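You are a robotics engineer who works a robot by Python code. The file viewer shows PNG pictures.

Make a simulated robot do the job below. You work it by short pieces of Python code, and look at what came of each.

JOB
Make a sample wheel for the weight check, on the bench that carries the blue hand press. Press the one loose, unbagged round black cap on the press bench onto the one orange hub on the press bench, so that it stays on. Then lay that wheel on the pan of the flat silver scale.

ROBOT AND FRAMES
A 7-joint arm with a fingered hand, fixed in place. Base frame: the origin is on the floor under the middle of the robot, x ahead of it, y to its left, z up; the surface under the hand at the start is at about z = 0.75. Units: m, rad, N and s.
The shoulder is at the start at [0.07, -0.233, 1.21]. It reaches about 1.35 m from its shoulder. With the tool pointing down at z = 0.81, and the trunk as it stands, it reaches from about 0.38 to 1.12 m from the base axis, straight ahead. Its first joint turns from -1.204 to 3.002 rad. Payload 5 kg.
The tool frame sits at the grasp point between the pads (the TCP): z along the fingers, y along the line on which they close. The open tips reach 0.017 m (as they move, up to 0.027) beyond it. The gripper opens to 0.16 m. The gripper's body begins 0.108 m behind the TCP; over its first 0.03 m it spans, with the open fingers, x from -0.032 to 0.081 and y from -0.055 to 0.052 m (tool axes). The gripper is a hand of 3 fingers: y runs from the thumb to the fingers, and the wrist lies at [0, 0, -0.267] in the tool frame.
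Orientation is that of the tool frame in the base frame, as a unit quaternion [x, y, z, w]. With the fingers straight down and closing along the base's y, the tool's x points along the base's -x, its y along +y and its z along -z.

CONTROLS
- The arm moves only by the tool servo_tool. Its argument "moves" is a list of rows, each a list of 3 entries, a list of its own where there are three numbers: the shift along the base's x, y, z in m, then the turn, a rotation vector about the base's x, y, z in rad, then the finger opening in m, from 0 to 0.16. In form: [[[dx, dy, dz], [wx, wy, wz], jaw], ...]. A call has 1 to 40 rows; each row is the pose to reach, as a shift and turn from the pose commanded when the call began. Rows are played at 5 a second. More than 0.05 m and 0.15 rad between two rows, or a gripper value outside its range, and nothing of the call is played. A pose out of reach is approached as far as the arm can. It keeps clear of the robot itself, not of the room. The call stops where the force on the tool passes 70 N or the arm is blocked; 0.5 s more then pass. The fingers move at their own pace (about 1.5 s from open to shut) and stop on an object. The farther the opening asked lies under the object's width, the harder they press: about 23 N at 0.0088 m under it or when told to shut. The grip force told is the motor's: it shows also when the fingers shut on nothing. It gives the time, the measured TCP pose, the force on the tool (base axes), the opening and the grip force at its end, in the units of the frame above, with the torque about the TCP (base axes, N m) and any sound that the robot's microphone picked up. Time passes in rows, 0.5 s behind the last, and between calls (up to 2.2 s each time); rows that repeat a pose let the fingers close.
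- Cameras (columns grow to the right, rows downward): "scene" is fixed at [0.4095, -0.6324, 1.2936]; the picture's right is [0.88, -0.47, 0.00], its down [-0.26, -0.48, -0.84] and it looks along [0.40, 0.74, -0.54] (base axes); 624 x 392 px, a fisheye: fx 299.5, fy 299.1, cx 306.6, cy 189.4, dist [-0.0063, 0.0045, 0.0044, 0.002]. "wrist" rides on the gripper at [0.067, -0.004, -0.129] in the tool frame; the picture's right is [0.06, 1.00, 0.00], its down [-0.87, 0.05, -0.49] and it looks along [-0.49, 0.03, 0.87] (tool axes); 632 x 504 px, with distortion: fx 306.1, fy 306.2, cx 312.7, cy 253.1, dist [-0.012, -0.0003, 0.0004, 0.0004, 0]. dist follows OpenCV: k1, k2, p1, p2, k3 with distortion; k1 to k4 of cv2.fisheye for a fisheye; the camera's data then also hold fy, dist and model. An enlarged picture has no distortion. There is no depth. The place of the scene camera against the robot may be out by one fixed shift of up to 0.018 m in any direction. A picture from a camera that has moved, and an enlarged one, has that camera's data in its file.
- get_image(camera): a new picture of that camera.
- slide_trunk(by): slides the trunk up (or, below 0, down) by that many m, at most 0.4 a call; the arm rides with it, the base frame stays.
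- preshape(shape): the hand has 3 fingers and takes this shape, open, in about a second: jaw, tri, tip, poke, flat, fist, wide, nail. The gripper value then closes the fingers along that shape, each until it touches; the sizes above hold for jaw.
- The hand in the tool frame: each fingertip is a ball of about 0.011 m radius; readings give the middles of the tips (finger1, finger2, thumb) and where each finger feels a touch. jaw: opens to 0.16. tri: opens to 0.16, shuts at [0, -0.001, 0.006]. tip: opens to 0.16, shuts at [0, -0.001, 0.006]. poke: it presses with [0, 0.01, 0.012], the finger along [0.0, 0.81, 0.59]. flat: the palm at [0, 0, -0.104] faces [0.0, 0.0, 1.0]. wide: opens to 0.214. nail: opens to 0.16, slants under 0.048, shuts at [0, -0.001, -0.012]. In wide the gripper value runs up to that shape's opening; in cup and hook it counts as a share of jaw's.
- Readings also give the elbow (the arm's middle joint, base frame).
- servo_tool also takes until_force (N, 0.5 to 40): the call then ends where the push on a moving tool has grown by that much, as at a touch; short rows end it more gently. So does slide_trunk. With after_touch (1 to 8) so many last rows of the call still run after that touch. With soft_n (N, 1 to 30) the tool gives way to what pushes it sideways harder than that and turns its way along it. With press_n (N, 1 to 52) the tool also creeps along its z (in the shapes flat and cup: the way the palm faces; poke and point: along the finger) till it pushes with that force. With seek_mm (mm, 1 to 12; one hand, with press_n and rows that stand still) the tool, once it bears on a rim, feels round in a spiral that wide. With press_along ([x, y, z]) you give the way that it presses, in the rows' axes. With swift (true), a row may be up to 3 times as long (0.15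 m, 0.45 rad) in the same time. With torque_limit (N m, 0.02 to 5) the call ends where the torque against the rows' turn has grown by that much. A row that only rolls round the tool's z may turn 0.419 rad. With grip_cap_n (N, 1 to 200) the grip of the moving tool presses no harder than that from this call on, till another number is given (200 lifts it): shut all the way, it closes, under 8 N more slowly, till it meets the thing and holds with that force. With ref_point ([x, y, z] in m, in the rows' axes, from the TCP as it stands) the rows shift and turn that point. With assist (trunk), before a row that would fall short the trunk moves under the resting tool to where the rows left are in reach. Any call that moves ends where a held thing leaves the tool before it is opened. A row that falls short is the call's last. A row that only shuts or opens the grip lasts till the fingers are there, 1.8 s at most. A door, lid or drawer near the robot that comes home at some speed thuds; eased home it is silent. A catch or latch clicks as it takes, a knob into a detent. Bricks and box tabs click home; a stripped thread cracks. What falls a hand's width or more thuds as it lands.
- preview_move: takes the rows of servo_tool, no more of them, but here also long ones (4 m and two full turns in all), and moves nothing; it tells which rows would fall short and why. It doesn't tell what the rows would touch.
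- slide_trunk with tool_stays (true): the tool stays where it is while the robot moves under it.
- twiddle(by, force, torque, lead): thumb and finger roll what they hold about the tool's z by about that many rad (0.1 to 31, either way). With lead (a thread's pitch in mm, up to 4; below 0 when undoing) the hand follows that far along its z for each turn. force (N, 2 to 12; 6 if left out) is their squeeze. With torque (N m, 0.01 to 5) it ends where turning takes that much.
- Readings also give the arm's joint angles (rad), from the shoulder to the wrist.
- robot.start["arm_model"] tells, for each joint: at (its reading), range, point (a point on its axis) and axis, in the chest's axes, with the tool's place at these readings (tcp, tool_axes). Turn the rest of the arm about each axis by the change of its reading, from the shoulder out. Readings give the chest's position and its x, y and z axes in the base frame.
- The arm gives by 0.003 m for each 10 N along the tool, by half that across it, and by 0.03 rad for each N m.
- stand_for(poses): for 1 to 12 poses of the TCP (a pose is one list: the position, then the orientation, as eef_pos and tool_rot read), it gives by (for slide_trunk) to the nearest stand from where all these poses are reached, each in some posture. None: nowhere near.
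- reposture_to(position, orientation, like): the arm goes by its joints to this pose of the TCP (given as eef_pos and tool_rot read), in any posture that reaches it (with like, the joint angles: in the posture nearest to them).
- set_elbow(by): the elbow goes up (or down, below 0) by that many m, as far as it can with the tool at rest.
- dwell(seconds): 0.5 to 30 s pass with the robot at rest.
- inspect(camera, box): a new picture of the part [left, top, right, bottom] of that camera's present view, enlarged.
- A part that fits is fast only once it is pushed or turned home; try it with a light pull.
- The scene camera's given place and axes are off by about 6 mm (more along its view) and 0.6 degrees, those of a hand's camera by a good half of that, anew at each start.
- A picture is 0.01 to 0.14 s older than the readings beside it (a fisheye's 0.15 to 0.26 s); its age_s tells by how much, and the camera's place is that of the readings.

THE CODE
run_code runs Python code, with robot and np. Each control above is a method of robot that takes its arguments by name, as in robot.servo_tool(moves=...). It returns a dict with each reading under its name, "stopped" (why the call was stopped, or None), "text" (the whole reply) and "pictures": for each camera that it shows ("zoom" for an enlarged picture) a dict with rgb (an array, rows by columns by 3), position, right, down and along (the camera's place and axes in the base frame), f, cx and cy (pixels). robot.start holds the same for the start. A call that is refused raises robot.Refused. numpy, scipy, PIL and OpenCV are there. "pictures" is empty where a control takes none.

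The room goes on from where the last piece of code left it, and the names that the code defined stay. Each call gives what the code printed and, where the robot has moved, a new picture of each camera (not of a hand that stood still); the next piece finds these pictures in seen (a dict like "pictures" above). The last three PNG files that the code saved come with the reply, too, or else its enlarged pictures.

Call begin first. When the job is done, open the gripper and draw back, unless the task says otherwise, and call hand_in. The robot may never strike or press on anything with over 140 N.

Request:
begin()

```text
The code runs in /workdir/runs/start0.
time_s: 0.0
eef_pos: [0.5789, -0.3556, 0.9708]
tool_rot: [0.0, 1.0, 0.0, 0.0]
wrist_force: [0.1, -0.7, -0.3]
moment: [0.03, -0.02, 0.01]
finger_gap: 0.1599
finger_force: 0.0
shape: jaw
fingertips: [[0.0152, 0.0899, 0.0073], [-0.015, 0.0902, 0.0069], [0.0004, -0.0917, 0.0046]]
joint angles: [-0.508, 2.395, 0.401, 2.269, -0.909, 0.356, 1.203]
elbow: [0.3058, -0.6023, 1.5623]
trunk travel left (down, up): [-0.6, 0.34]
chest position: [0.0039, -0.0048, 1.2092]
chest axes: [[1.0, -0.0002, -0.0032], [0.0002, 1.0, 0.0046], [0.0032, -0.0046, 1.0]]
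at 0 s; pictures: scene, wrist
```

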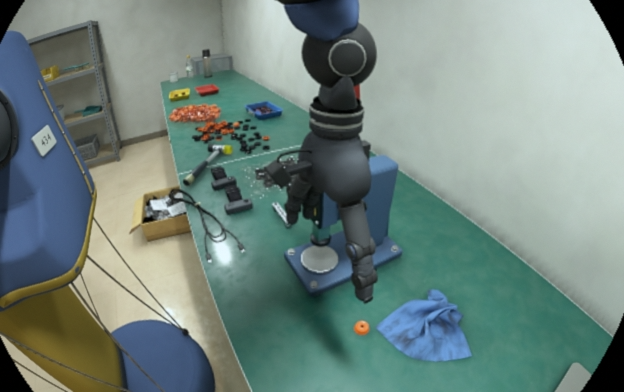

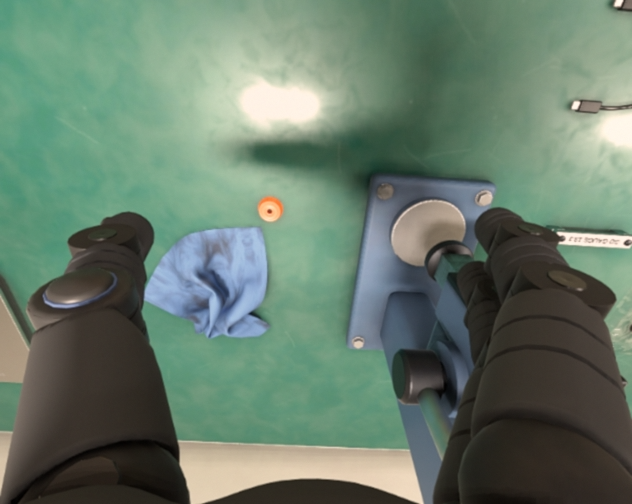

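```python
import json
for k,v in robot.start.items():
    if k not in ('pictures',): print(k, v)
for c,p in robot.start['pictures'].items():
    print(c,{k:(v if k!='rgb' else v.shape) for k,v in p.items()})
r=robot.inspect(camera='scene',box=[150,60,400,260])
r=robot.inspect(camera='scene',box=[260,200,500,392])
r=robot.inspect(camera='wrist',box=[230,170,310,250])
```

```text
stopped None
text time_s: 0.0
eef_pos: [0.5789, -0.3556, 0.9708]
tool_rot: [0.0, 1.0, 0.0, 0.0]
wrist_force: [0.1, -0.7, -0.3]
moment: [0.03, -0.02, 0.01]
finger_gap: 0.1599
finger_force: 0.0
shape: jaw
fingertips: [[0.0152, 0.0899, 0.0073], [-0.015, 0.0902, 0.0069], [0.0004, -0.0917, 0.0046]]
joint angles: [-0.508, 2.395, 0.401, 2.269, -0.909, 0.356, 1.203]
elbow: [0.3058, -0.6023, 1.5623]
trunk travel left (down, up): [-0.6, 0.34]
chest position: [0.0039, -0.0048, 1.2092]
chest axes: [[1.0, -0.0002, -0.0032], [0.0002, 1.0, 0.0046], [0.0032, -0.0046, 1.0]]
time_s 0.0
eef_pos [0.5789, -0.3556, 0.9708]
tool_rot [0.0, 1.0, 0.0, 0.0]
wrist_force [0.1, -0.7, -0.3]
moment [0.03, -0.02, 0.01]
finger_gap 0.1599
finger_force 0.0
shape jaw
fingertips [[0.0152, 0.0899, 0.0073], [-0.015, 0.0902, 0.0069], [0.0004, -0.0917, 0.0046]]
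joint angles [-0.508, 2.395, 0.401, 2.269, -0.909, 0.356, 1.203]
elbow [0.3058, -0.6023, 1.5623]
trunk travel left (down, up) [-0.6, 0.34]
chest position [0.0039, -0.0048, 1.2092]
chest axes [[1.0, -0.0002, -0.0032], [0.0002, 1.0, 0.0046], [0.0032, -0.0046, 1.0]]
arm_model {'at': [-0.50772, 2.39389, 0.4016, 2.26945, -0.90949, 0.35622, 1.20306], 'range': [[-1.15192, 2.96706], [-0.40143, 2.56563], [-2.56563, 2.56563], [0.03491, 2.51327], [-1.46608, 1.46608], [-2.00713, 2.00713], [-3.00197, 3.00197]], 'point': [[0.0661, -0.1397, 0.0014], [0.0661, -0.2277, 0.0018], [0.1258, -0.3418, 0.1105], [0.3004, -0.5972, 0.3559], [0.54, -0.3323, 0.124], [0.5712, -0.3449, 0.036], [0.5715, -0.3453, -0.019]], 'axis': [[0.0, -1.0, 0.0046], [-0.8754, 0.0022, 0.4835], [0.3545, -0.6771, 0.6449], [-0.0396, 0.6782, 0.7338], [0.8723, -0.3348, 0.3565], [0.3604, 0.9328, -0.0058], [0.0056, -0.0084, -0.9999]], 'slides': [False, False, False, False, False, False, False], 'tcp': [0.5727, -0.3471, -0.2307], 'tool_axes': [[-1.0, 0.0008, -0.0056], [0.0009, 1.0, -0.0084], [0.0056, -0.0084, -0.9999]]}
scene {'position': array([ 0.4095, -0.6324,  1.2936]), 'right': array([ 0.88 , -0.475,  0.   ]), 'down': array([-0.2574, -0.4768, -0.8405]), 'along': array([ 0.3993,  0.7396, -0.5418]), 'f': 299.5, 'cx': 306.6, 'cy': 189.4, 'fy': 299.1, 'dist': array([-0.0063,  0.0045,  0.0044,  0.002 ]), 'model': 'fisheye', 'age_s': 0.187, 'rgb': (392, 624, 3)}
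wrist {'position': array([ 0.5114, -0.3608,  1.1009]), 'right': array([-0.0602,  0.9982,  0.0016]), 'down': array([0.8697, 0.0517, 0.491 ]), 'along': array([ 0.49  ,  0.0309, -0.8712]), 'f': 306.1, 'cx': 312.7, 'cy': 253.1, 'fy': 306.2, 'dist': array([-0.012 , -0.0003,  0.0004,  0.0004,  0.    ]), 'model': 'radial', 'age_s': 0.025, 'rgb': (504, 632, 3)}
at 0 s; pictures: 002_zoom.png, 003_zoom.png, 004_zoom.png
```

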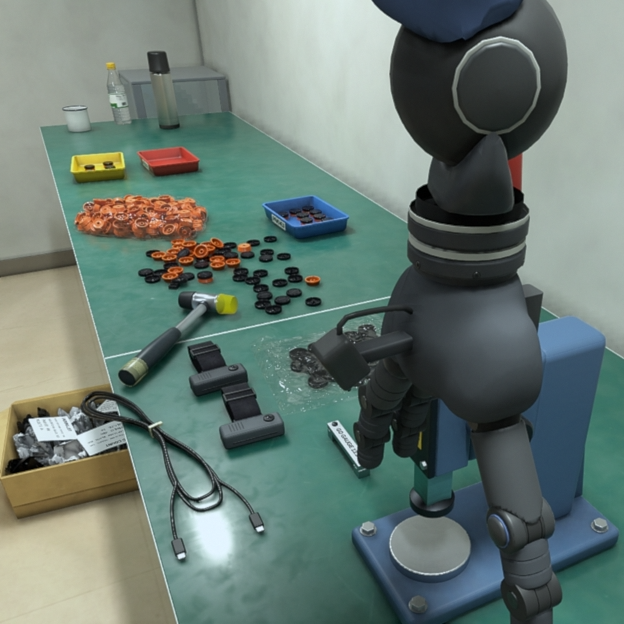

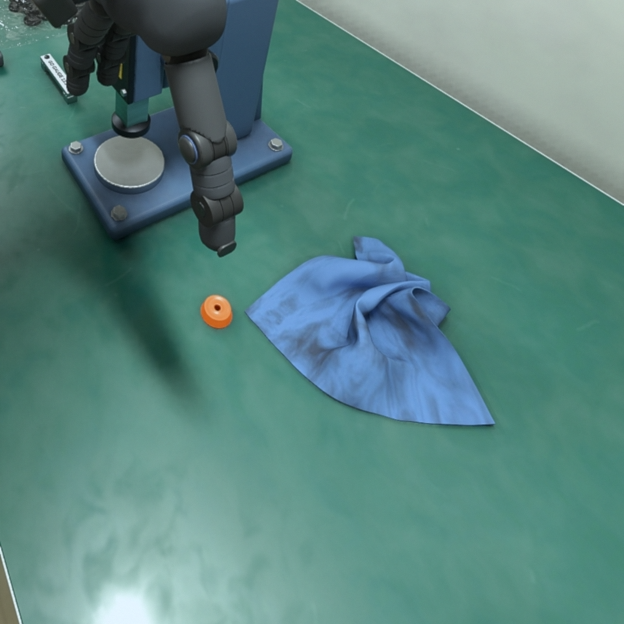

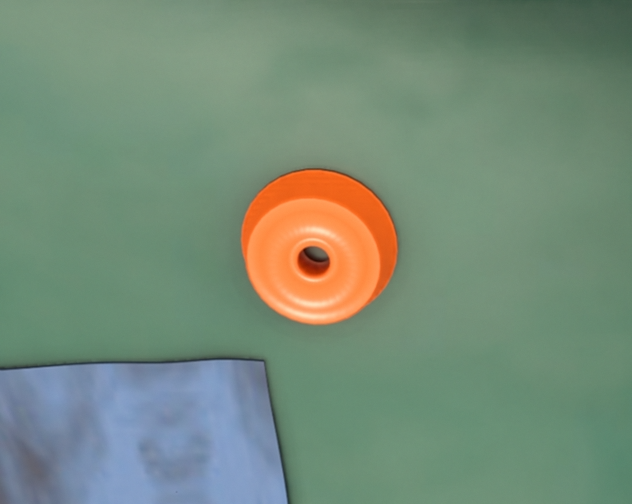

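```python
import cv2
from scipy.spatial.transform import Rotation as R
from PIL import Image
np.set_printoptions(precision=4,suppress=True)
def ray(p,u,v):
    K=np.array([[p['f'],0,p['cx']],[0,p.get('fy',p['f']),p['cy']],[0,0,1.]])
    pt=np.array([[[u,v]]],float)
    if p.get('model')=='fisheye':
        x,y=cv2.fisheye.undistortPoints(pt,K,np.array(p['dist'],float))[0,0]
    elif p.get('dist') is not None and len(p.get('dist')):
        x,y=cv2.undistortPoints(pt,K,np.array(p['dist'],float))[0,0]
    else:
        x,y=(u-p['cx'])/p['f'],(v-p['cy'])/p.get('fy',p['f'])
    d=x*np.array(p['right'])+y*np.array(p['down'])+np.array(p['along'])
    return np.array(p['position']),d/np.linalg.norm(d)
def onz(p,u,v,z):
    o,d=ray(p,u,v); return o+d*(z-o[2])/d[2]
def tri(obs):
    A=np.zeros((3,3));b=np.zeros(3);rs=[]
    for p,u,v in obs:
        o,d=ray(p,u,v);M=np.eye(3)-np.outer(d,d);A+=M;b+=M@o;rs.append((o,M))
    X=np.linalg.solve(A,b)
    return X,[round(float(np.linalg.norm(M@(X-o))),4) for o,M in rs]
def proj(p,X):
    X=np.atleast_2d(np.array(X,float))-np.array(p['position'])
    C=np.stack([X@np.array(p['right']),X@np.array(p['down']),X@np.array(p['along'])],1)
    K=np.array([[p['f'],0,p['cx']],[0,p.get('fy',p['f']),p['cy']],[0,0,1.]])
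    if p.get('model')=='fisheye':
        return cv2.fisheye.projectPoints(C[None],np.zeros(3),np.zeros(3),K,np.array(p['dist'],float))[0][0]
    d=np.array(p['dist'],float) if p.get('dist') is not None and len(p.get('dist')) else np.zeros(5)
    return cv2.projectPoints(C,np.zeros(3),np.zeros(3),K,d)[0][:,0]
S0=robot.start['pictures']['scene'];W0=robot.start['pictures']['wrist']
print('hub',tri([(S0,362,326),(W0,269.7,211)]))
print('anvil',tri([(S0,319,258),(W0,428,233)]))
print('bolt',tri([(S0,314,285),(W0,385,191)]))
print('bolt',tri([(S0,291,252),(W0,484,198)]))
print('bolt',tri([(S0,395,249),(W0,358,343)]))
print('scale',onz(S0,580,370,0.77),onz(W0,10,340,0.77))
r=robot.inspect(camera='scene',box=[504,290,624,392]); print({k:v for k,v in r['pictures']['zoom'].items() if k!='rgb'})
r=robot.inspect(camera='scene',box=[230,130,330,230])
r=robot.inspect(camera='wrist',box=[330,150,632,504])
```

```text
hub (array([ 0.6563, -0.4046,  0.7541]), [0.0047, 0.0047])
anvil (array([ 0.6554, -0.2252,  0.7981]), [0.006, 0.006])
bolt (array([ 0.6142, -0.2776,  0.783 ]), [0.0047, 0.0047])
bolt (array([ 0.6072, -0.1828,  0.8062]), [0.004, 0.004])
bolt (array([ 0.8637, -0.2678,  0.7594]), [0.0045, 0.0045])
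scale [ 0.97   -0.8191  0.77  ] [ 0.8733 -0.7931  0.77  ]
{'position': array([ 0.4095, -0.6324,  1.2936]), 'right': array([ 0.88 , -0.475,  0.   ]), 'down': array([-0.2574, -0.4768, -0.8405]), 'along': array([ 0.3993,  0.7396, -0.5418]), 'f': 360.9, 'cx': -150.1, 'cy': -150.1, 'age_s': 0.187}
at 0 s; pictures: 005_zoom.png, 006_zoom.png, 007_zoom.png
```

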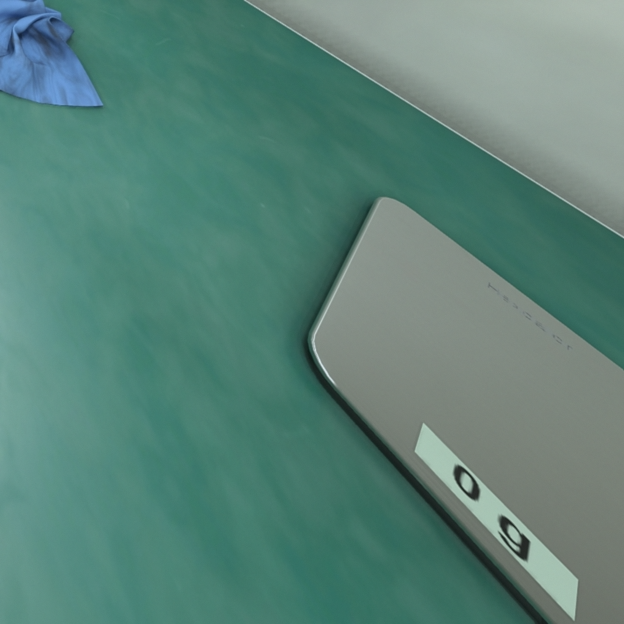

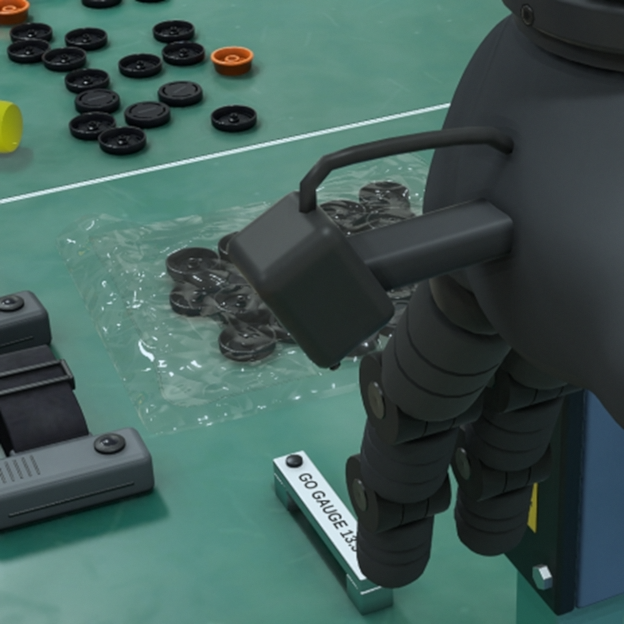

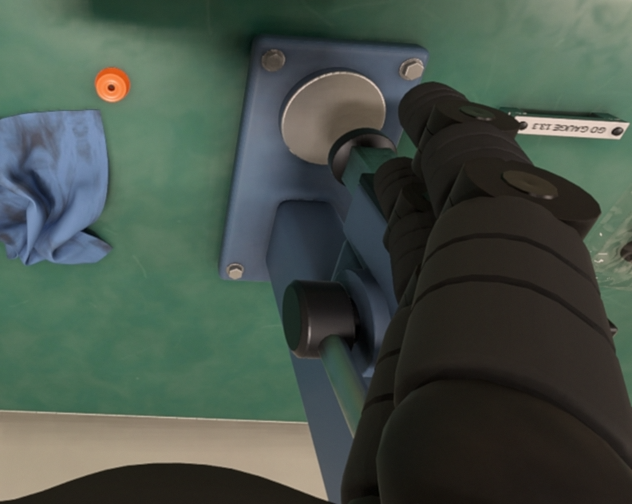

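```python
state={'r':robot.start}
def upd(r):
    state['r']=r; return r
def cur():
    r=state['r']; return np.array(r['eef_pos']),R.from_quat(r['tool_rot'])
def brief(r):
    print('t',r['time_s'],'pos',r['eef_pos'],'q',r['tool_rot'],'F',r['wrist_force'],'M',r['moment'],'gap',r['finger_gap'],'gf',r['finger_force'],'stop',r['stopped'])
    for k in r:
        if k not in ('stopped','text','time_s','eef_pos','tool_rot','wrist_force','moment','finger_gap','finger_force','shape','fingertips','joint angles','elbow','trunk travel left (down, up)','chest position','chest axes','pictures'):
            print('   ',k,r[k])
JAW={'v':0.16}
def rows_to(p=None,rot=None,jaw=None,step=0.03,astep=0.1,hold=0):
    p0,r0=cur()
    dp=np.zeros(3) if p is None else np.array(p)-p0
    w=np.zeros(3) if rot is None else (rot*r0.inv()).as_rotvec()
    n=max(1,int(np.ceil(max(np.linalg.norm(dp)/step,np.linalg.norm(w)/astep))))
    j=JAW['v'] if jaw is None else jaw
    rows=[[list(map(float,dp*(i+1)/n)),list(map(float,w*(i+1)/n)),float(j)] for i in range(n)]
    return rows+[rows[-1]]*hold
def go(p=None,rot=None,jaw=None,step=0.03,astep=0.1,hold=0,quiet=False,**kw):
    if jaw is not None: JAW['v']=jaw
    rows=rows_to(p,rot,jaw,step,astep,hold)
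    while len(rows)>40:
        r=upd(robot.servo_tool(moves=rows[:30],**kw))
        if r['stopped']: brief(r); return r
        rows=rows_to(p,rot,jaw,step,astep,hold)
    r=upd(robot.servo_tool(moves=rows,**kw))
    if not quiet or r['stopped']: brief(r)
    return r
def rel(d,w=(0,0,0),jaw=None,step=0.03,astep=0.1,hold=0,quiet=False,**kw):
    if jaw is not None: JAW['v']=jaw
    d=np.array(d,float);w=np.array(w,float)
    n=max(1,int(np.ceil(max(np.linalg.norm(d)/step,np.linalg.norm(w)/astep))))
    rows=[[list(map(float,d*(i+1)/n)),list(map(float,w*(i+1)/n)),float(JAW['v'])] for i in range(n)]
    r=upd(robot.servo_tool(moves=rows+[rows[-1]]*hold,**kw))
    if not quiet or r['stopped']: brief(r)
    return r
DOWN=R.from_quat([0,1,0,0])
def img(c): return robot.get_image(camera=c)['pictures'][c]
def zoom(c,box): return robot.inspect(camera=c,box=[int(round(b)) for b in box])['pictures']['zoom']
print(robot.preview_move(moves=[[[0.03,-0.25,0.02],[0,0,0],0.16]])['text'])
r=go([0.60,-0.58,0.99],DOWN)
print(r['text'])
```

```text
every row is in reach
fingertips at the last pose, as now bent (base frame): [[0.593, -0.515, 0.986], [0.623, -0.515, 0.986], [0.608, -0.697, 0.988]]
t 2.8 pos [0.6002, -0.579, 0.9934] q [0.0, 1.0, 0.001, 0.0] F [0.0, 0.5, -0.4] M [-0.04, -0.02, -0.01] gap 0.16 gf 0.1 stop None
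    joints allow a turn about the tool's z of [2.269, -3.84]
time_s: 2.8
eef_pos: [0.6002, -0.579, 0.9934]
tool_rot: [0.0, 1.0, 0.001, 0.0]
wrist_force: [0.0, 0.5, -0.4]
moment: [-0.04, -0.02, -0.01]
finger_gap: 0.16
finger_force: 0.1
shape: jaw
fingertips: [[0.0149, 0.0896, 0.0068], [-0.0152, 0.0899, 0.0054], [0.0004, -0.0917, 0.0046]]
joint angles: [-0.318, 2.169, 0.15, 2.0, -1.122, 0.415, 0.67]
elbow: [0.2061, -0.6937, 1.5048]
joints allow a turn about the tool's z of: [2.269, -3.84]
trunk travel left (down, up): [-0.6, 0.34]
chest position: [0.0034, -0.0078, 1.2089]
chest axes: [[1.0, -0.0001, -0.0028], [0.0001, 1.0, 0.0056], [0.0028, -0.0056, 1.0]]
at 3 s; pictures: scene, wrist
```

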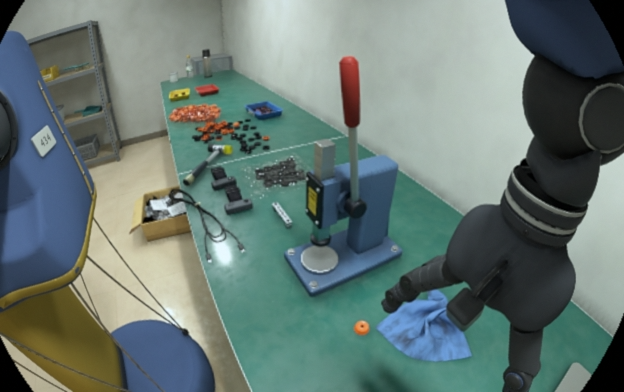

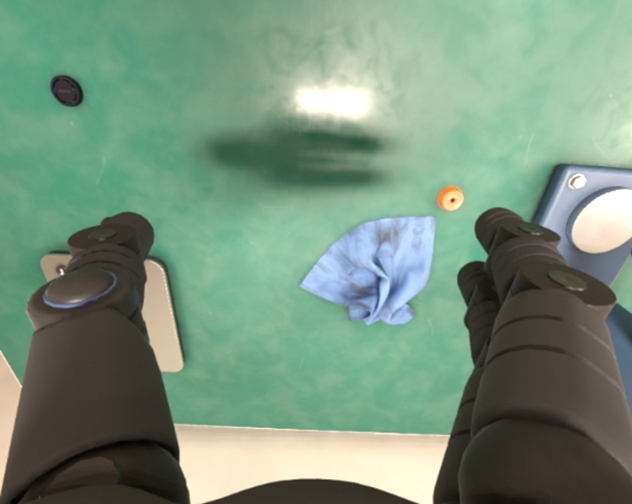

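```python
S1=seen['scene'];W1=seen['wrist']
print('hub',tri([(W1,452,200),(W0,269.7,211)]))
print('cap',onz(W1,67,91,0.755))
Zp=zoom('scene',[260,40,460,300])
Zc=zoom('wrist',[27,51,107,131])
Zh=zoom('wrist',[410,160,490,240])
```

```text
hub (array([ 0.6505, -0.4033,  0.758 ]), [0.0007, 0.0007])
cap [ 0.5562 -0.846   0.755 ]
at 3 s; pictures: 011_zoom.png, 012_zoom.png, 013_zoom.png
```

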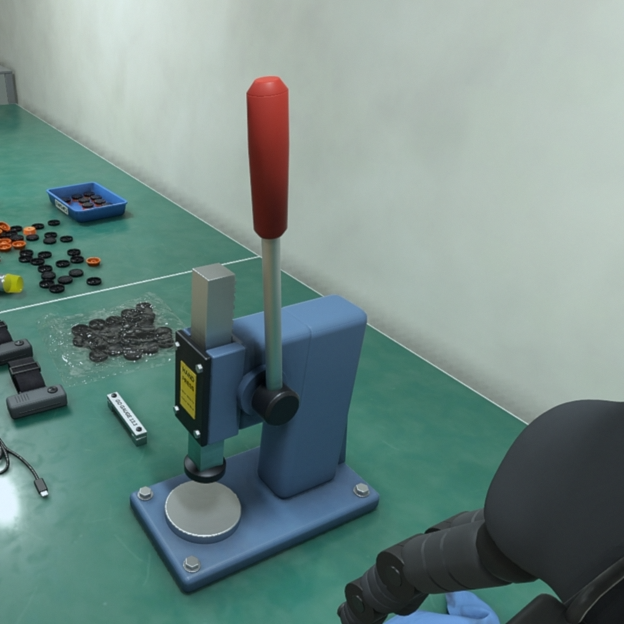

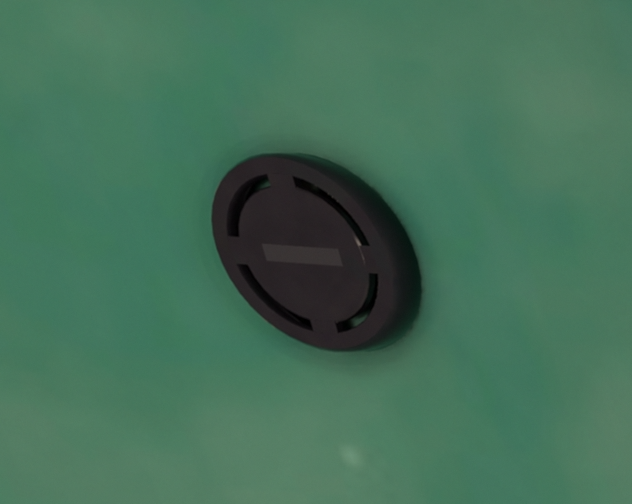

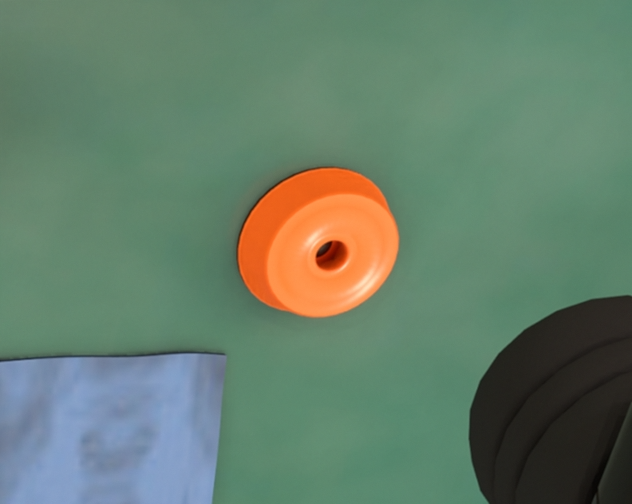

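```python
Zq=zoom('scene',[280,170,380,290])
Zr=zoom('scene',[185,110,285,170])
Zs=zoom('scene',[335,300,390,355])
```

```text
at 3 s; pictures: 014_zoom.png, 015_zoom.png, 016_zoom.png
```

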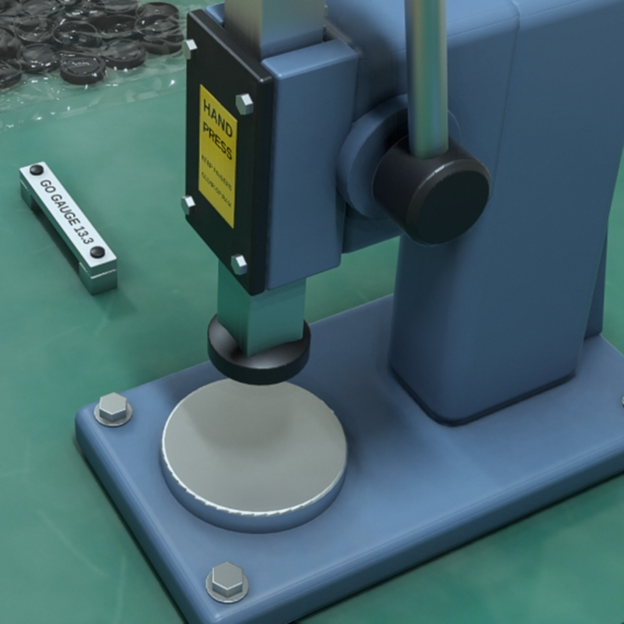

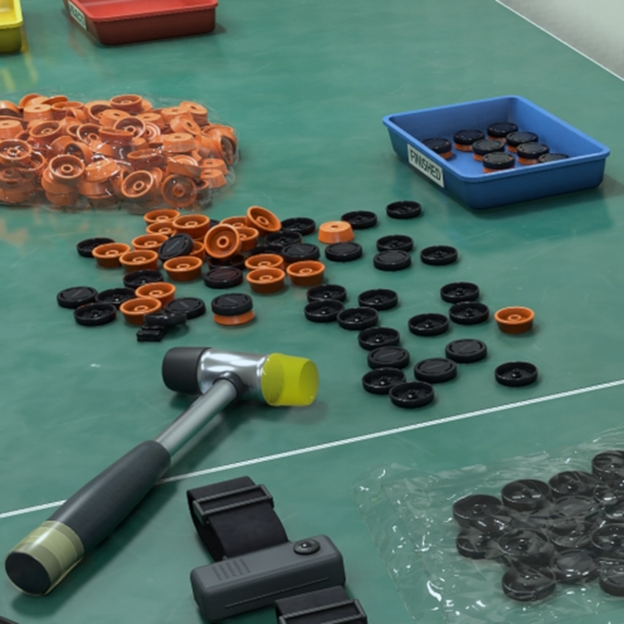

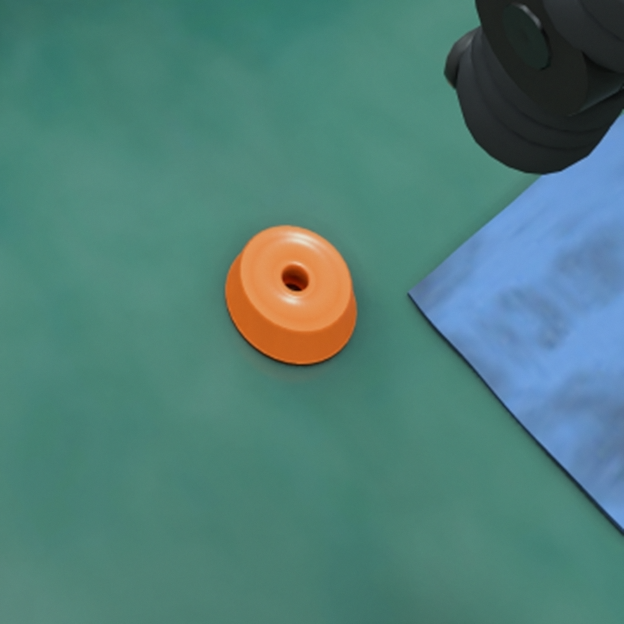

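```python
Z=zoom('scene',[200,118,245,153])
Z=zoom('scene',[245,98,285,125])
Z=zoom('scene',[235,125,280,160])
```

```text
at 3 s; pictures: 017_zoom.png, 018_zoom.png, 019_zoom.png
```

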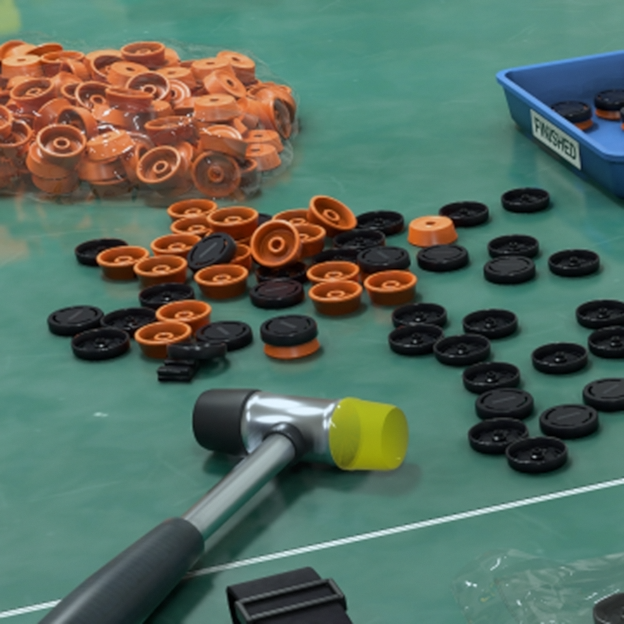

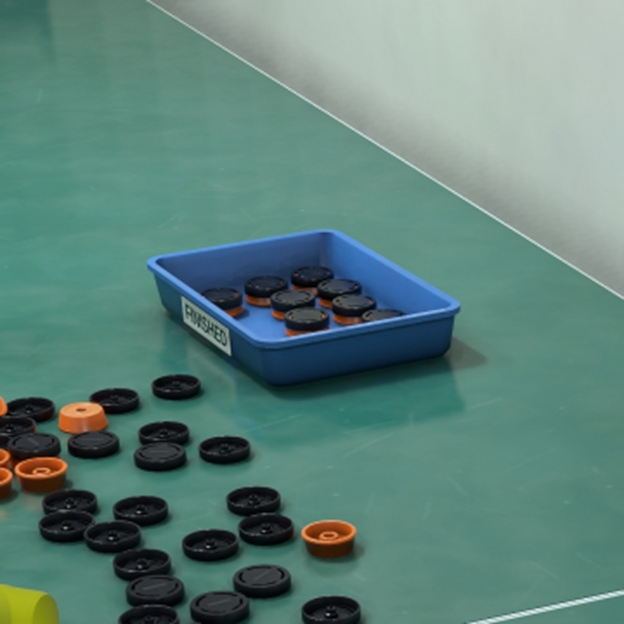

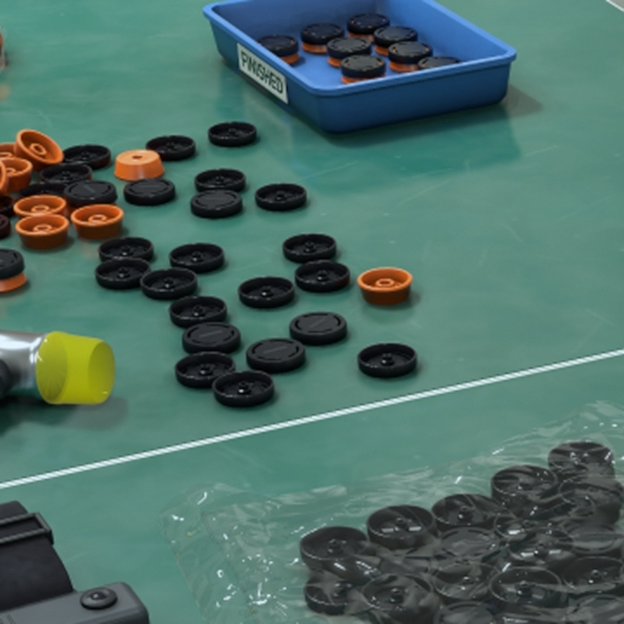

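```python
def save(a,name,scale=1):
    im=Image.fromarray(np.asarray(a).astype(np.uint8))
    if scale!=1: im=im.resize((int(im.width*scale),int(im.height*scale)),Image.LANCZOS)
    im.save(name)
Za=zoom('scene',[200,118,245,153]);Zb=zoom('scene',[245,98,285,125])
save(Za['rgb'][260:380,240:420],'a.png',5)
save(Zb['rgb'][250:360,190:410],'b.png',4)
print(onz(S1,264,110,0.76),onz(S1,222,135,0.76))
```

```text
[0.9929 0.9775 0.76  ] [0.6736 0.7188 0.76  ]
at 3 s; pictures: a.png, b.png
```

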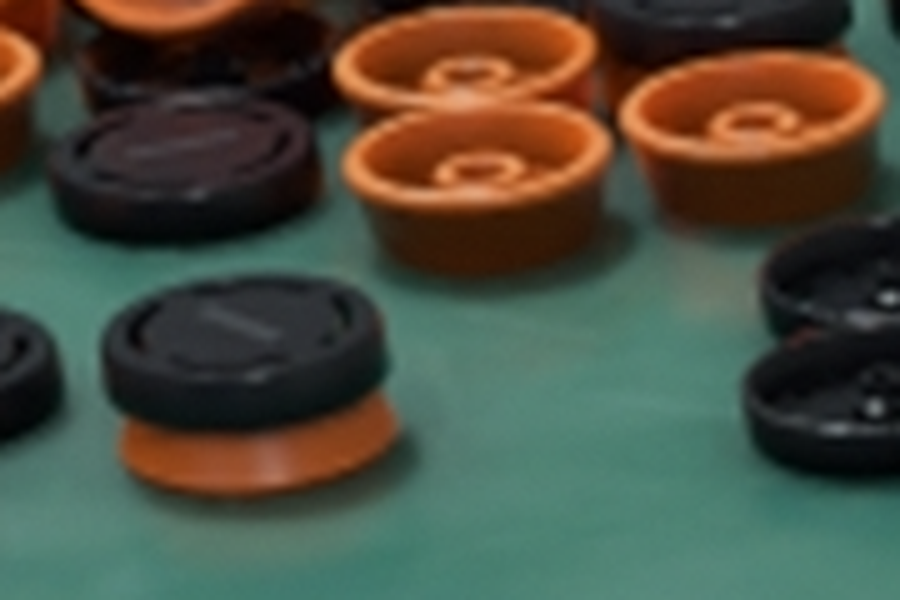

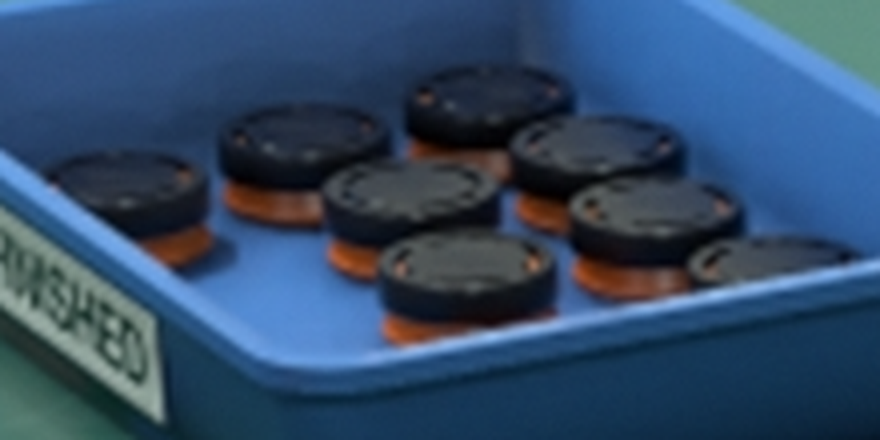

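```python
print('pivot end',tri([(S1,358,209),(W0,401,375)]))
print('anvil',tri([(W1,609,220),(W0,428,233)]))
print('bolt',tri([(W1,578,181),(W0,385,191)]))
for y in (-0.28,-0.30):
    o,d=ray(S1,349,57); print(o+d*(y-o[1])/d[1])
r=go([0.62,-0.43,0.90],DOWN)
```

```text
pivot end (array([ 0.7113, -0.2771,  0.9458]), [0.0078, 0.0078])
anvil (array([ 0.6551, -0.2193,  0.7848]), [0.0001, 0.0001])
bolt (array([ 0.6117, -0.2756,  0.7792]), [0.0011, 0.0011])
[ 0.6682 -0.28    1.2385]
[ 0.6535 -0.3     1.2416]
t 4.4 pos [0.6188, -0.4305, 0.8984] q [0.001, 1.0, 0.0, -0.002] F [0.3, 0.2, -0.1] M [0.01, 0.02, -0.02] gap 0.16 gf 0.1 stop None
    joints allow a turn about the tool's z of [1.92, -4.014]
at 4 s; pictures: scene, wrist
```

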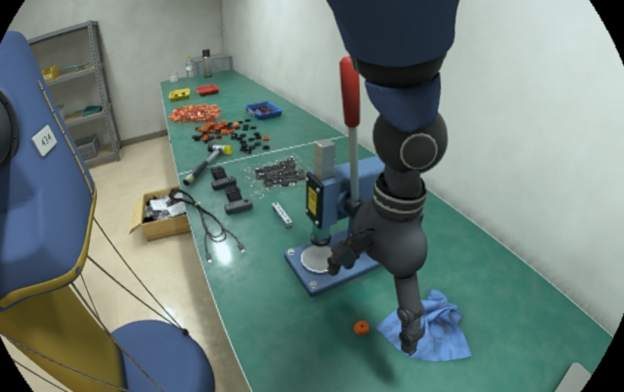

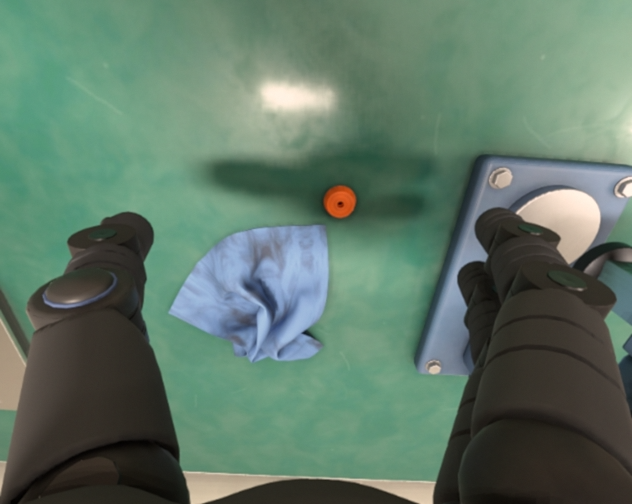

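```python
W2=seen['wrist'];Zh2=zoom('wrist',[300,162,380,242])
r=upd(robot.preshape(shape='nail'));print(r['text'])
for j in (0.06,0.045,0.04,0.03,0.022):
    r=rel([0,0,0],jaw=j,hold=2,quiet=True);print(j,r['finger_gap'],r['fingertips'])
r=rel([0,0,0],jaw=0.03,hold=2,quiet=True)
Z=zoom('scene',[350,260,450,360])
Z=zoom('wrist',[230,150,400,320])
```

```text
time_s: 5.3
eef_pos: [0.6189, -0.4306, 0.8986]
tool_rot: [0.001, 1.0, 0.001, -0.001]
wrist_force: [0.5, -0.5, -0.5]
moment: [0.02, 0.01, 0.03]
finger_gap: 0.16
finger_force: 0.0
shape: nail
fingertips: [[0.0149, 0.0896, 0.0068], [-0.0152, 0.0899, 0.0054], [0.0004, -0.0917, 0.0046]]
joint angles: [-0.641, 2.29, 0.367, 2.131, -0.939, 0.265, 1.011]
elbow: [0.3249, -0.6474, 1.4949]
trunk travel left (down, up): [-0.6, 0.34]
chest position: [0.0036, -0.0056, 1.2095]
chest axes: [[1.0, 0.0001, -0.0034], [0.0, 1.0, 0.005], [0.0034, -0.005, 1.0]]
0.06 0.06 [[0.0154, 0.0401, -0.0032], [-0.0147, 0.0407, -0.0039], [-0.0002, -0.0426, -0.004]]
0.045 0.0471 [[0.0142, 0.0329, -0.0117], [-0.0155, 0.0324, -0.0117], [-0.0006, -0.0348, -0.0131]]
0.04 0.0399 [[0.0157, 0.0304, -0.0113], [-0.0144, 0.0306, -0.0121], [0.0001, -0.0321, -0.0143]]
0.03 0.029 [[0.0143, 0.0245, -0.0114], [-0.0149, 0.0248, -0.0117], [-0.0002, -0.0275, -0.0127]]
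0.022 0.0215 [[0.0157, 0.0218, -0.0104], [-0.0142, 0.0215, -0.0109], [0.0, -0.0237, -0.0129]]
at 15 s; pictures: scene, wrist, 024_zoom.png, 032_zoom.png, 033_zoom.png
```

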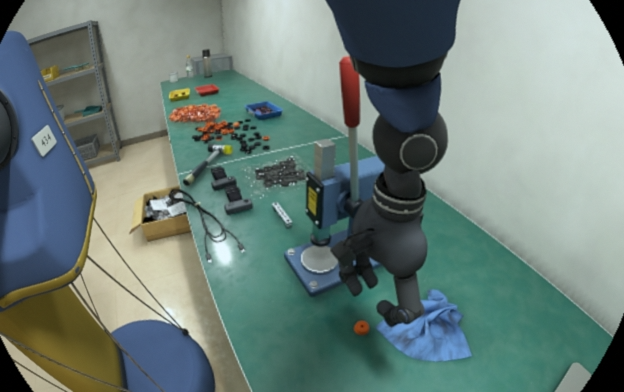

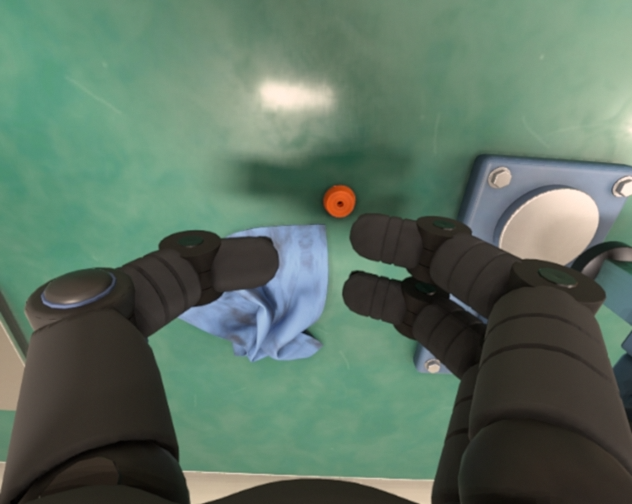

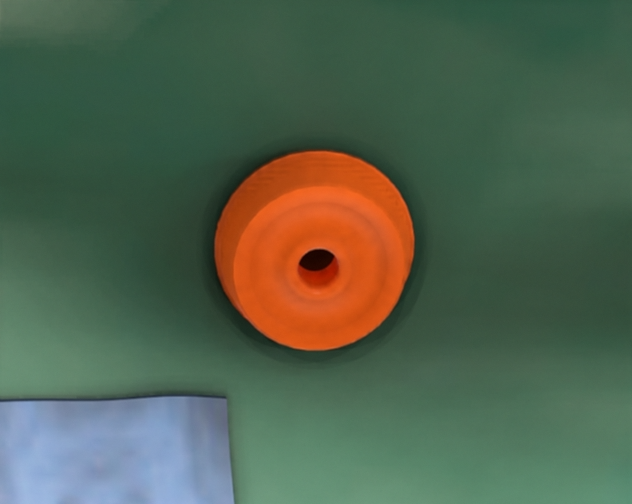

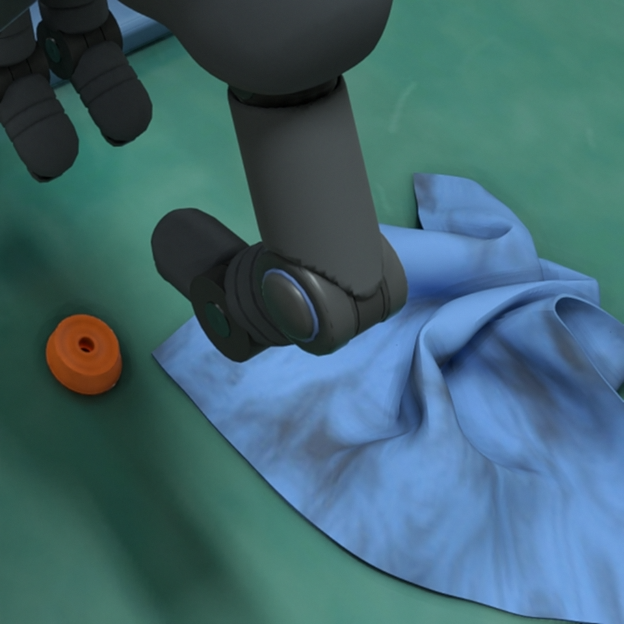

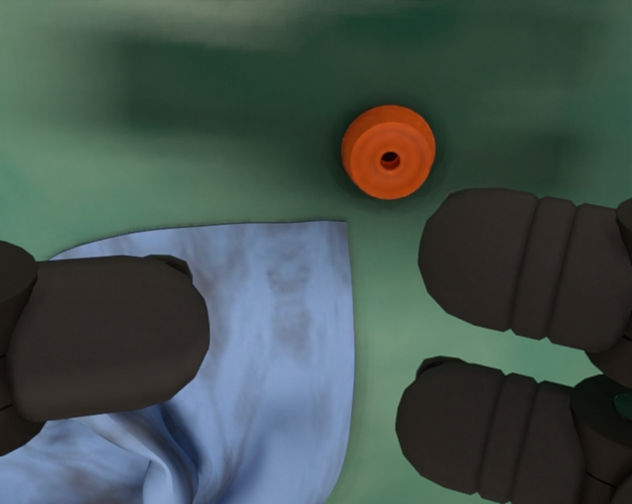

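```python
for sh in ('tip','tri','jaw'):
    r=upd(robot.preshape(shape=sh))
    for j in (0.05,0.04,0.03,0.022):
        r=rel([0,0,0],jaw=j,hold=2,quiet=True);print(sh,j,r['finger_gap'],r['fingertips'])
    if sh!='tri':
        save(img('wrist')['rgb'],sh+'.png')
Z=zoom('scene',[320,210,450,340]);save(Z['rgb'],'c.png')
print({k:v for k,v in Zh2.items() if k!='rgb'})
print('hub top',tri([(Zh2,318,270),(Zh,331,255)]))
```

```text
tip 0.05 0.0513 [[0.0154, 0.0346, 0.0061], [-0.0157, 0.0345, 0.0056], [0.0006, -0.038, 0.0052]]
tip 0.04 0.0406 [[0.0152, 0.0293, 0.0059], [-0.0151, 0.0305, 0.0062], [0.0005, -0.032, 0.005]]
tip 0.03 0.0294 [[0.0149, 0.0248, 0.0058], [-0.0152, 0.0249, 0.0058], [0.0003, -0.0258, 0.0044]]
tip 0.022 0.0226 [[0.0153, 0.0225, 0.0068], [-0.0146, 0.0222, 0.0067], [-0.0002, -0.0226, 0.0055]]
tri 0.05 0.0489 [[0.0145, 0.035, 0.0056], [-0.015, 0.0351, 0.0063], [-0.0001, -0.0362, 0.005]]
tri 0.04 0.0402 [[0.0153, 0.0305, 0.0057], [-0.015, 0.0304, 0.0064], [0.0, -0.032, 0.0048]]
tri 0.03 0.0301 [[0.0159, 0.0262, 0.0052], [-0.0143, 0.0247, 0.0058], [0.0003, -0.0266, 0.0045]]
tri 0.022 0.0211 [[0.0149, 0.0214, 0.0056], [-0.0149, 0.0215, 0.006], [0.0001, -0.0227, 0.0049]]
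jaw 0.05 0.0503 [[0.0152, 0.0352, 0.006], [-0.0149, 0.0349, 0.0064], [0.0001, -0.0373, 0.0046]]
jaw 0.04 0.0402 [[0.0156, 0.0296, 0.0056], [-0.0155, 0.0301, 0.0062], [-0.0008, -0.0316, 0.004]]
jaw 0.03 0.0298 [[0.0149, 0.0252, 0.0062], [-0.0144, 0.0255, 0.006], [0.0007, -0.0267, 0.0052]]
jaw 0.022 0.0222 [[0.0147, 0.0215, 0.0067], [-0.0149, 0.0208, 0.0061], [0.0003, -0.0231, 0.0046]]
{'position': array([ 0.5512, -0.4355,  1.0282]), 'right': array([-0.0595,  0.9983, -0.0019]), 'down': array([0.8706, 0.0528, 0.4892]), 'along': array([ 0.4884,  0.0274, -0.8722]), 'f': 1925.0, 'cx': 144.0, 'cy': 573.8, 'age_s': 0.039}
hub top (array([ 0.6491, -0.4048,  0.7623]), [0.0011, 0.0011])
at 37 s; pictures: scene, wrist, tip.png, jaw.png, c.png
```

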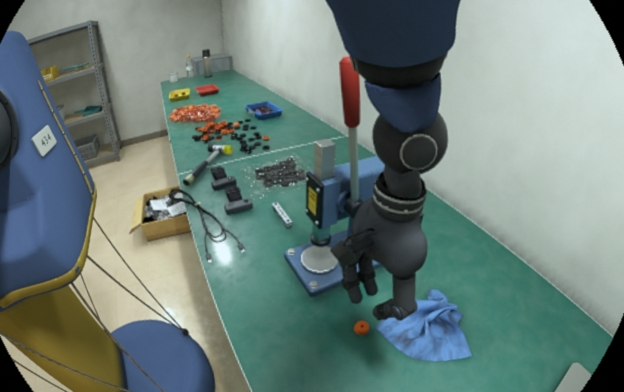

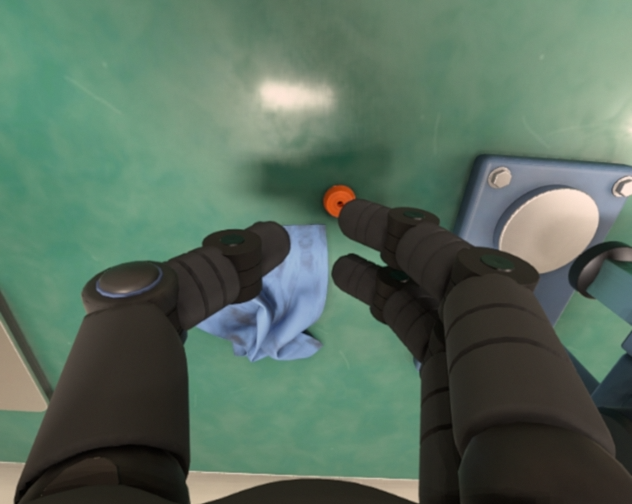

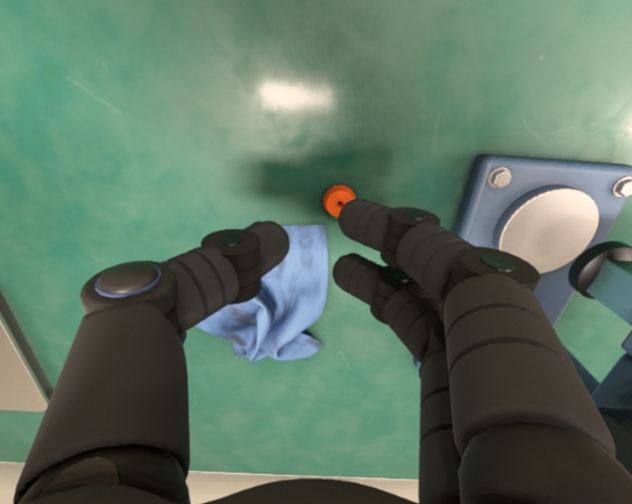

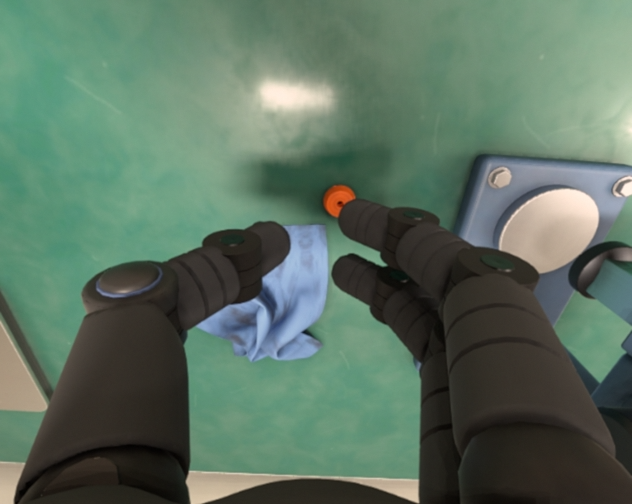

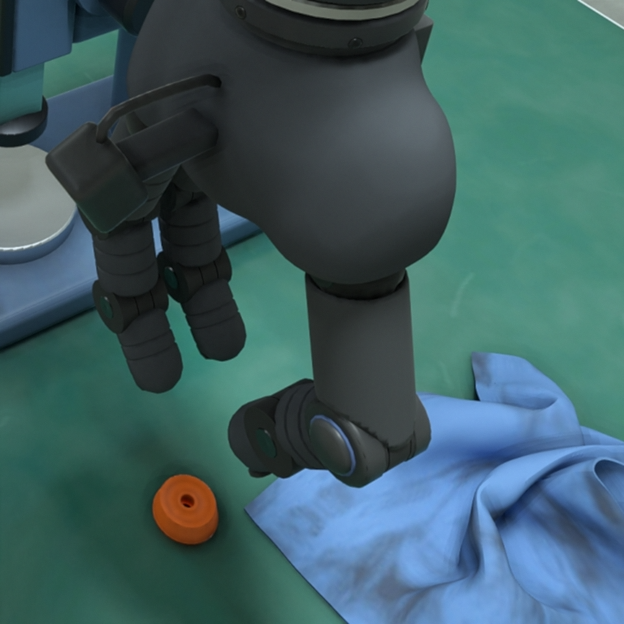

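```python
def ori(yaw=0,tilt=0,roll=0):
    # tilt>0: fingers lean away from the camera side; yaw about base z
    return R.from_euler('z',yaw,degrees=True)*R.from_euler('y',-tilt,degrees=True)*R.from_euler('x',roll,degrees=True)*DOWN
r=go([0.64,-0.46,0.92],DOWN,jaw=0.16,quiet=True)
rows=rows_to([0.65,-0.42,0.87],ori(90,35))
print(robot.preview_move(moves=rows)['text'])
r=go([0.64,-0.46,0.92],ori(90,0),quiet=True)
r=go([0.65,-0.42,0.87],ori(90,35))
print(r['joint angles'],r['elbow'])
```

```text
every row is in reach
fingertips at the last pose, as now bent (base frame): [[0.583, -0.428, 0.855], [0.583, -0.403, 0.873], [0.723, -0.417, 0.866]]
t 43.2 pos [0.6491, -0.4193, 0.871] q [0.676, -0.674, -0.21, -0.213] F [-0.2, -0.6, -0.4] M [-0.02, -0.01, -0.02] gap 0.1595 gf 0.1 stop None
    joints allow a turn about the tool's z of [3.84, -2.443]
[-0.698, 2.039, 0.297, 1.923, -0.593, 0.635, -0.759] [0.2642, -0.7312, 1.3897]
at 43 s; pictures: scene, wrist
```

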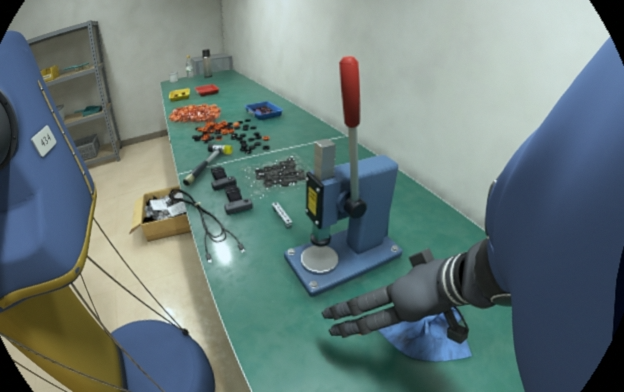

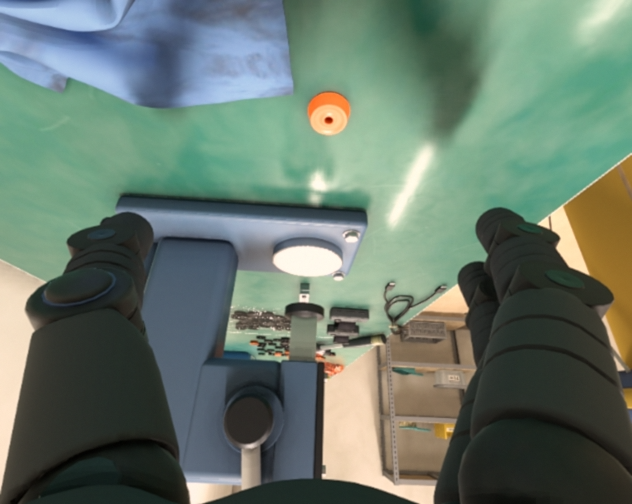

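```python
W3=seen['wrist'];S3=seen['scene']
Z3a=zoom('wrist',[230,200,400,380]);Z3b=zoom('wrist',[190,330,380,504]);Z3h=zoom('wrist',[290,75,370,155])
for Z in (Z3a,Z3b,Z3h): print({k:v for k,v in Z.items() if k!='rgb'})
```

```text
{'position': array([ 0.6531, -0.5486,  0.9387]), 'right': array([-0.9979, -0.0511, -0.0396]), 'down': array([-0.058 ,  0.4348,  0.8986]), 'along': array([-0.0288,  0.8991, -0.4368]), 'f': 856.0, 'cx': 309.5, 'cy': 148.6, 'age_s': 0.042}
{'position': array([ 0.6531, -0.5486,  0.9387]), 'right': array([-0.9979, -0.0511, -0.0396]), 'down': array([-0.058 ,  0.4348,  0.8986]), 'along': array([-0.0288,  0.8991, -0.4368]), 'f': 875.4, 'cx': 396.3, 'cy': -220.2, 'age_s': 0.042}
{'position': array([ 0.6531, -0.5486,  0.9387]), 'right': array([-0.9979, -0.0511, -0.0396]), 'down': array([-0.058 ,  0.4348,  0.8986]), 'along': array([-0.0288,  0.8991, -0.4368]), 'f': 1911.2, 'cx': 207.6, 'cy': 1117.6, 'age_s': 0.042}
at 43 s; pictures: 059_zoom.png, 060_zoom.png, 061_zoom.png
```

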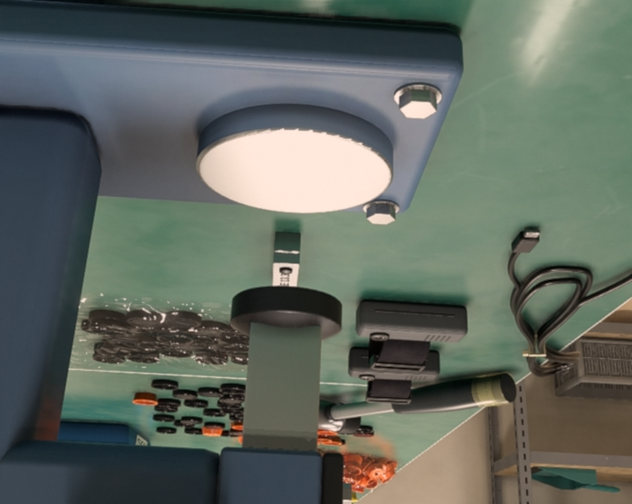

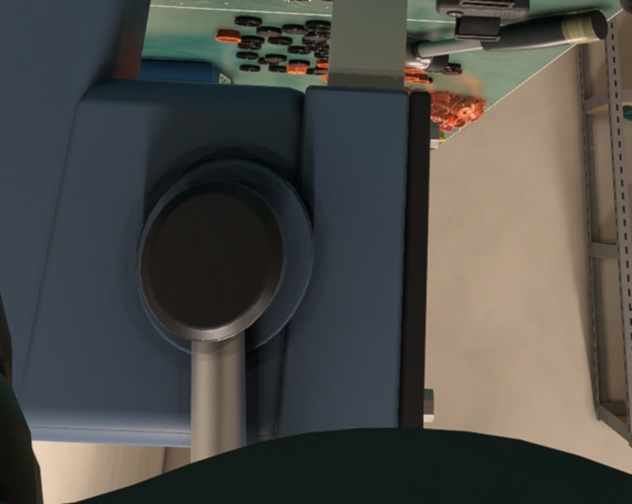

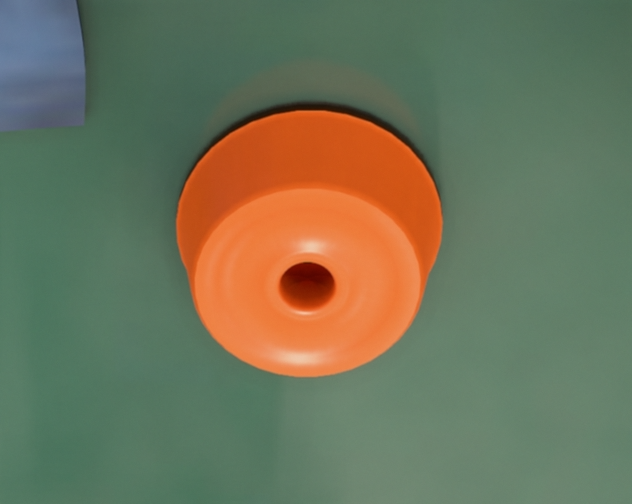

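```python
r=go([0.54,-0.44,0.92],ori(45,20),quiet=True)
print(robot.preview_move(moves=rows_to([0.52,-0.36,0.90],ori(0,25)))['text'])
r=go([0.52,-0.36,0.90],ori(0,25),quiet=True)
print(robot.preview_move(moves=rows_to([0.54,-0.22,0.87],ori(0,30)))['text'])
print(r['joint angles'],r['elbow'])
```

```text
would fall short: row 5, 6, 7, 8 (row 5: joint 4 at its end (1 is at the shoulder); short by 0.004 m and 0.035 rad; the last pose is in reach with the trunk moved by 0.15 m; with assist the robot looks for a place from which the rows are in reach)
fingertips at the last pose, as now bent (base frame): [[0.509, -0.269, 0.887], [0.536, -0.269, 0.9], [0.522, -0.452, 0.896]]
would fall short: row 1, 2, 3, 4, 5, 6 (row 1: joint 4 at its end (1 is at the shoulder); short by 0.028 m and 0.052 rad; the last pose is in reach with the trunk moved by 0.15 m; with assist the robot looks for a place from which the rows are in reach)
fingertips at the last pose, as now bent (base frame): [[0.53, -0.129, 0.856], [0.556, -0.13, 0.872], [0.543, -0.312, 0.867]]
[-0.314, 1.901, 0.213, 2.519, -0.956, -0.183, 0.712] [0.1608, -0.7643, 1.3785]
at 47 s; pictures: scene, wrist
```

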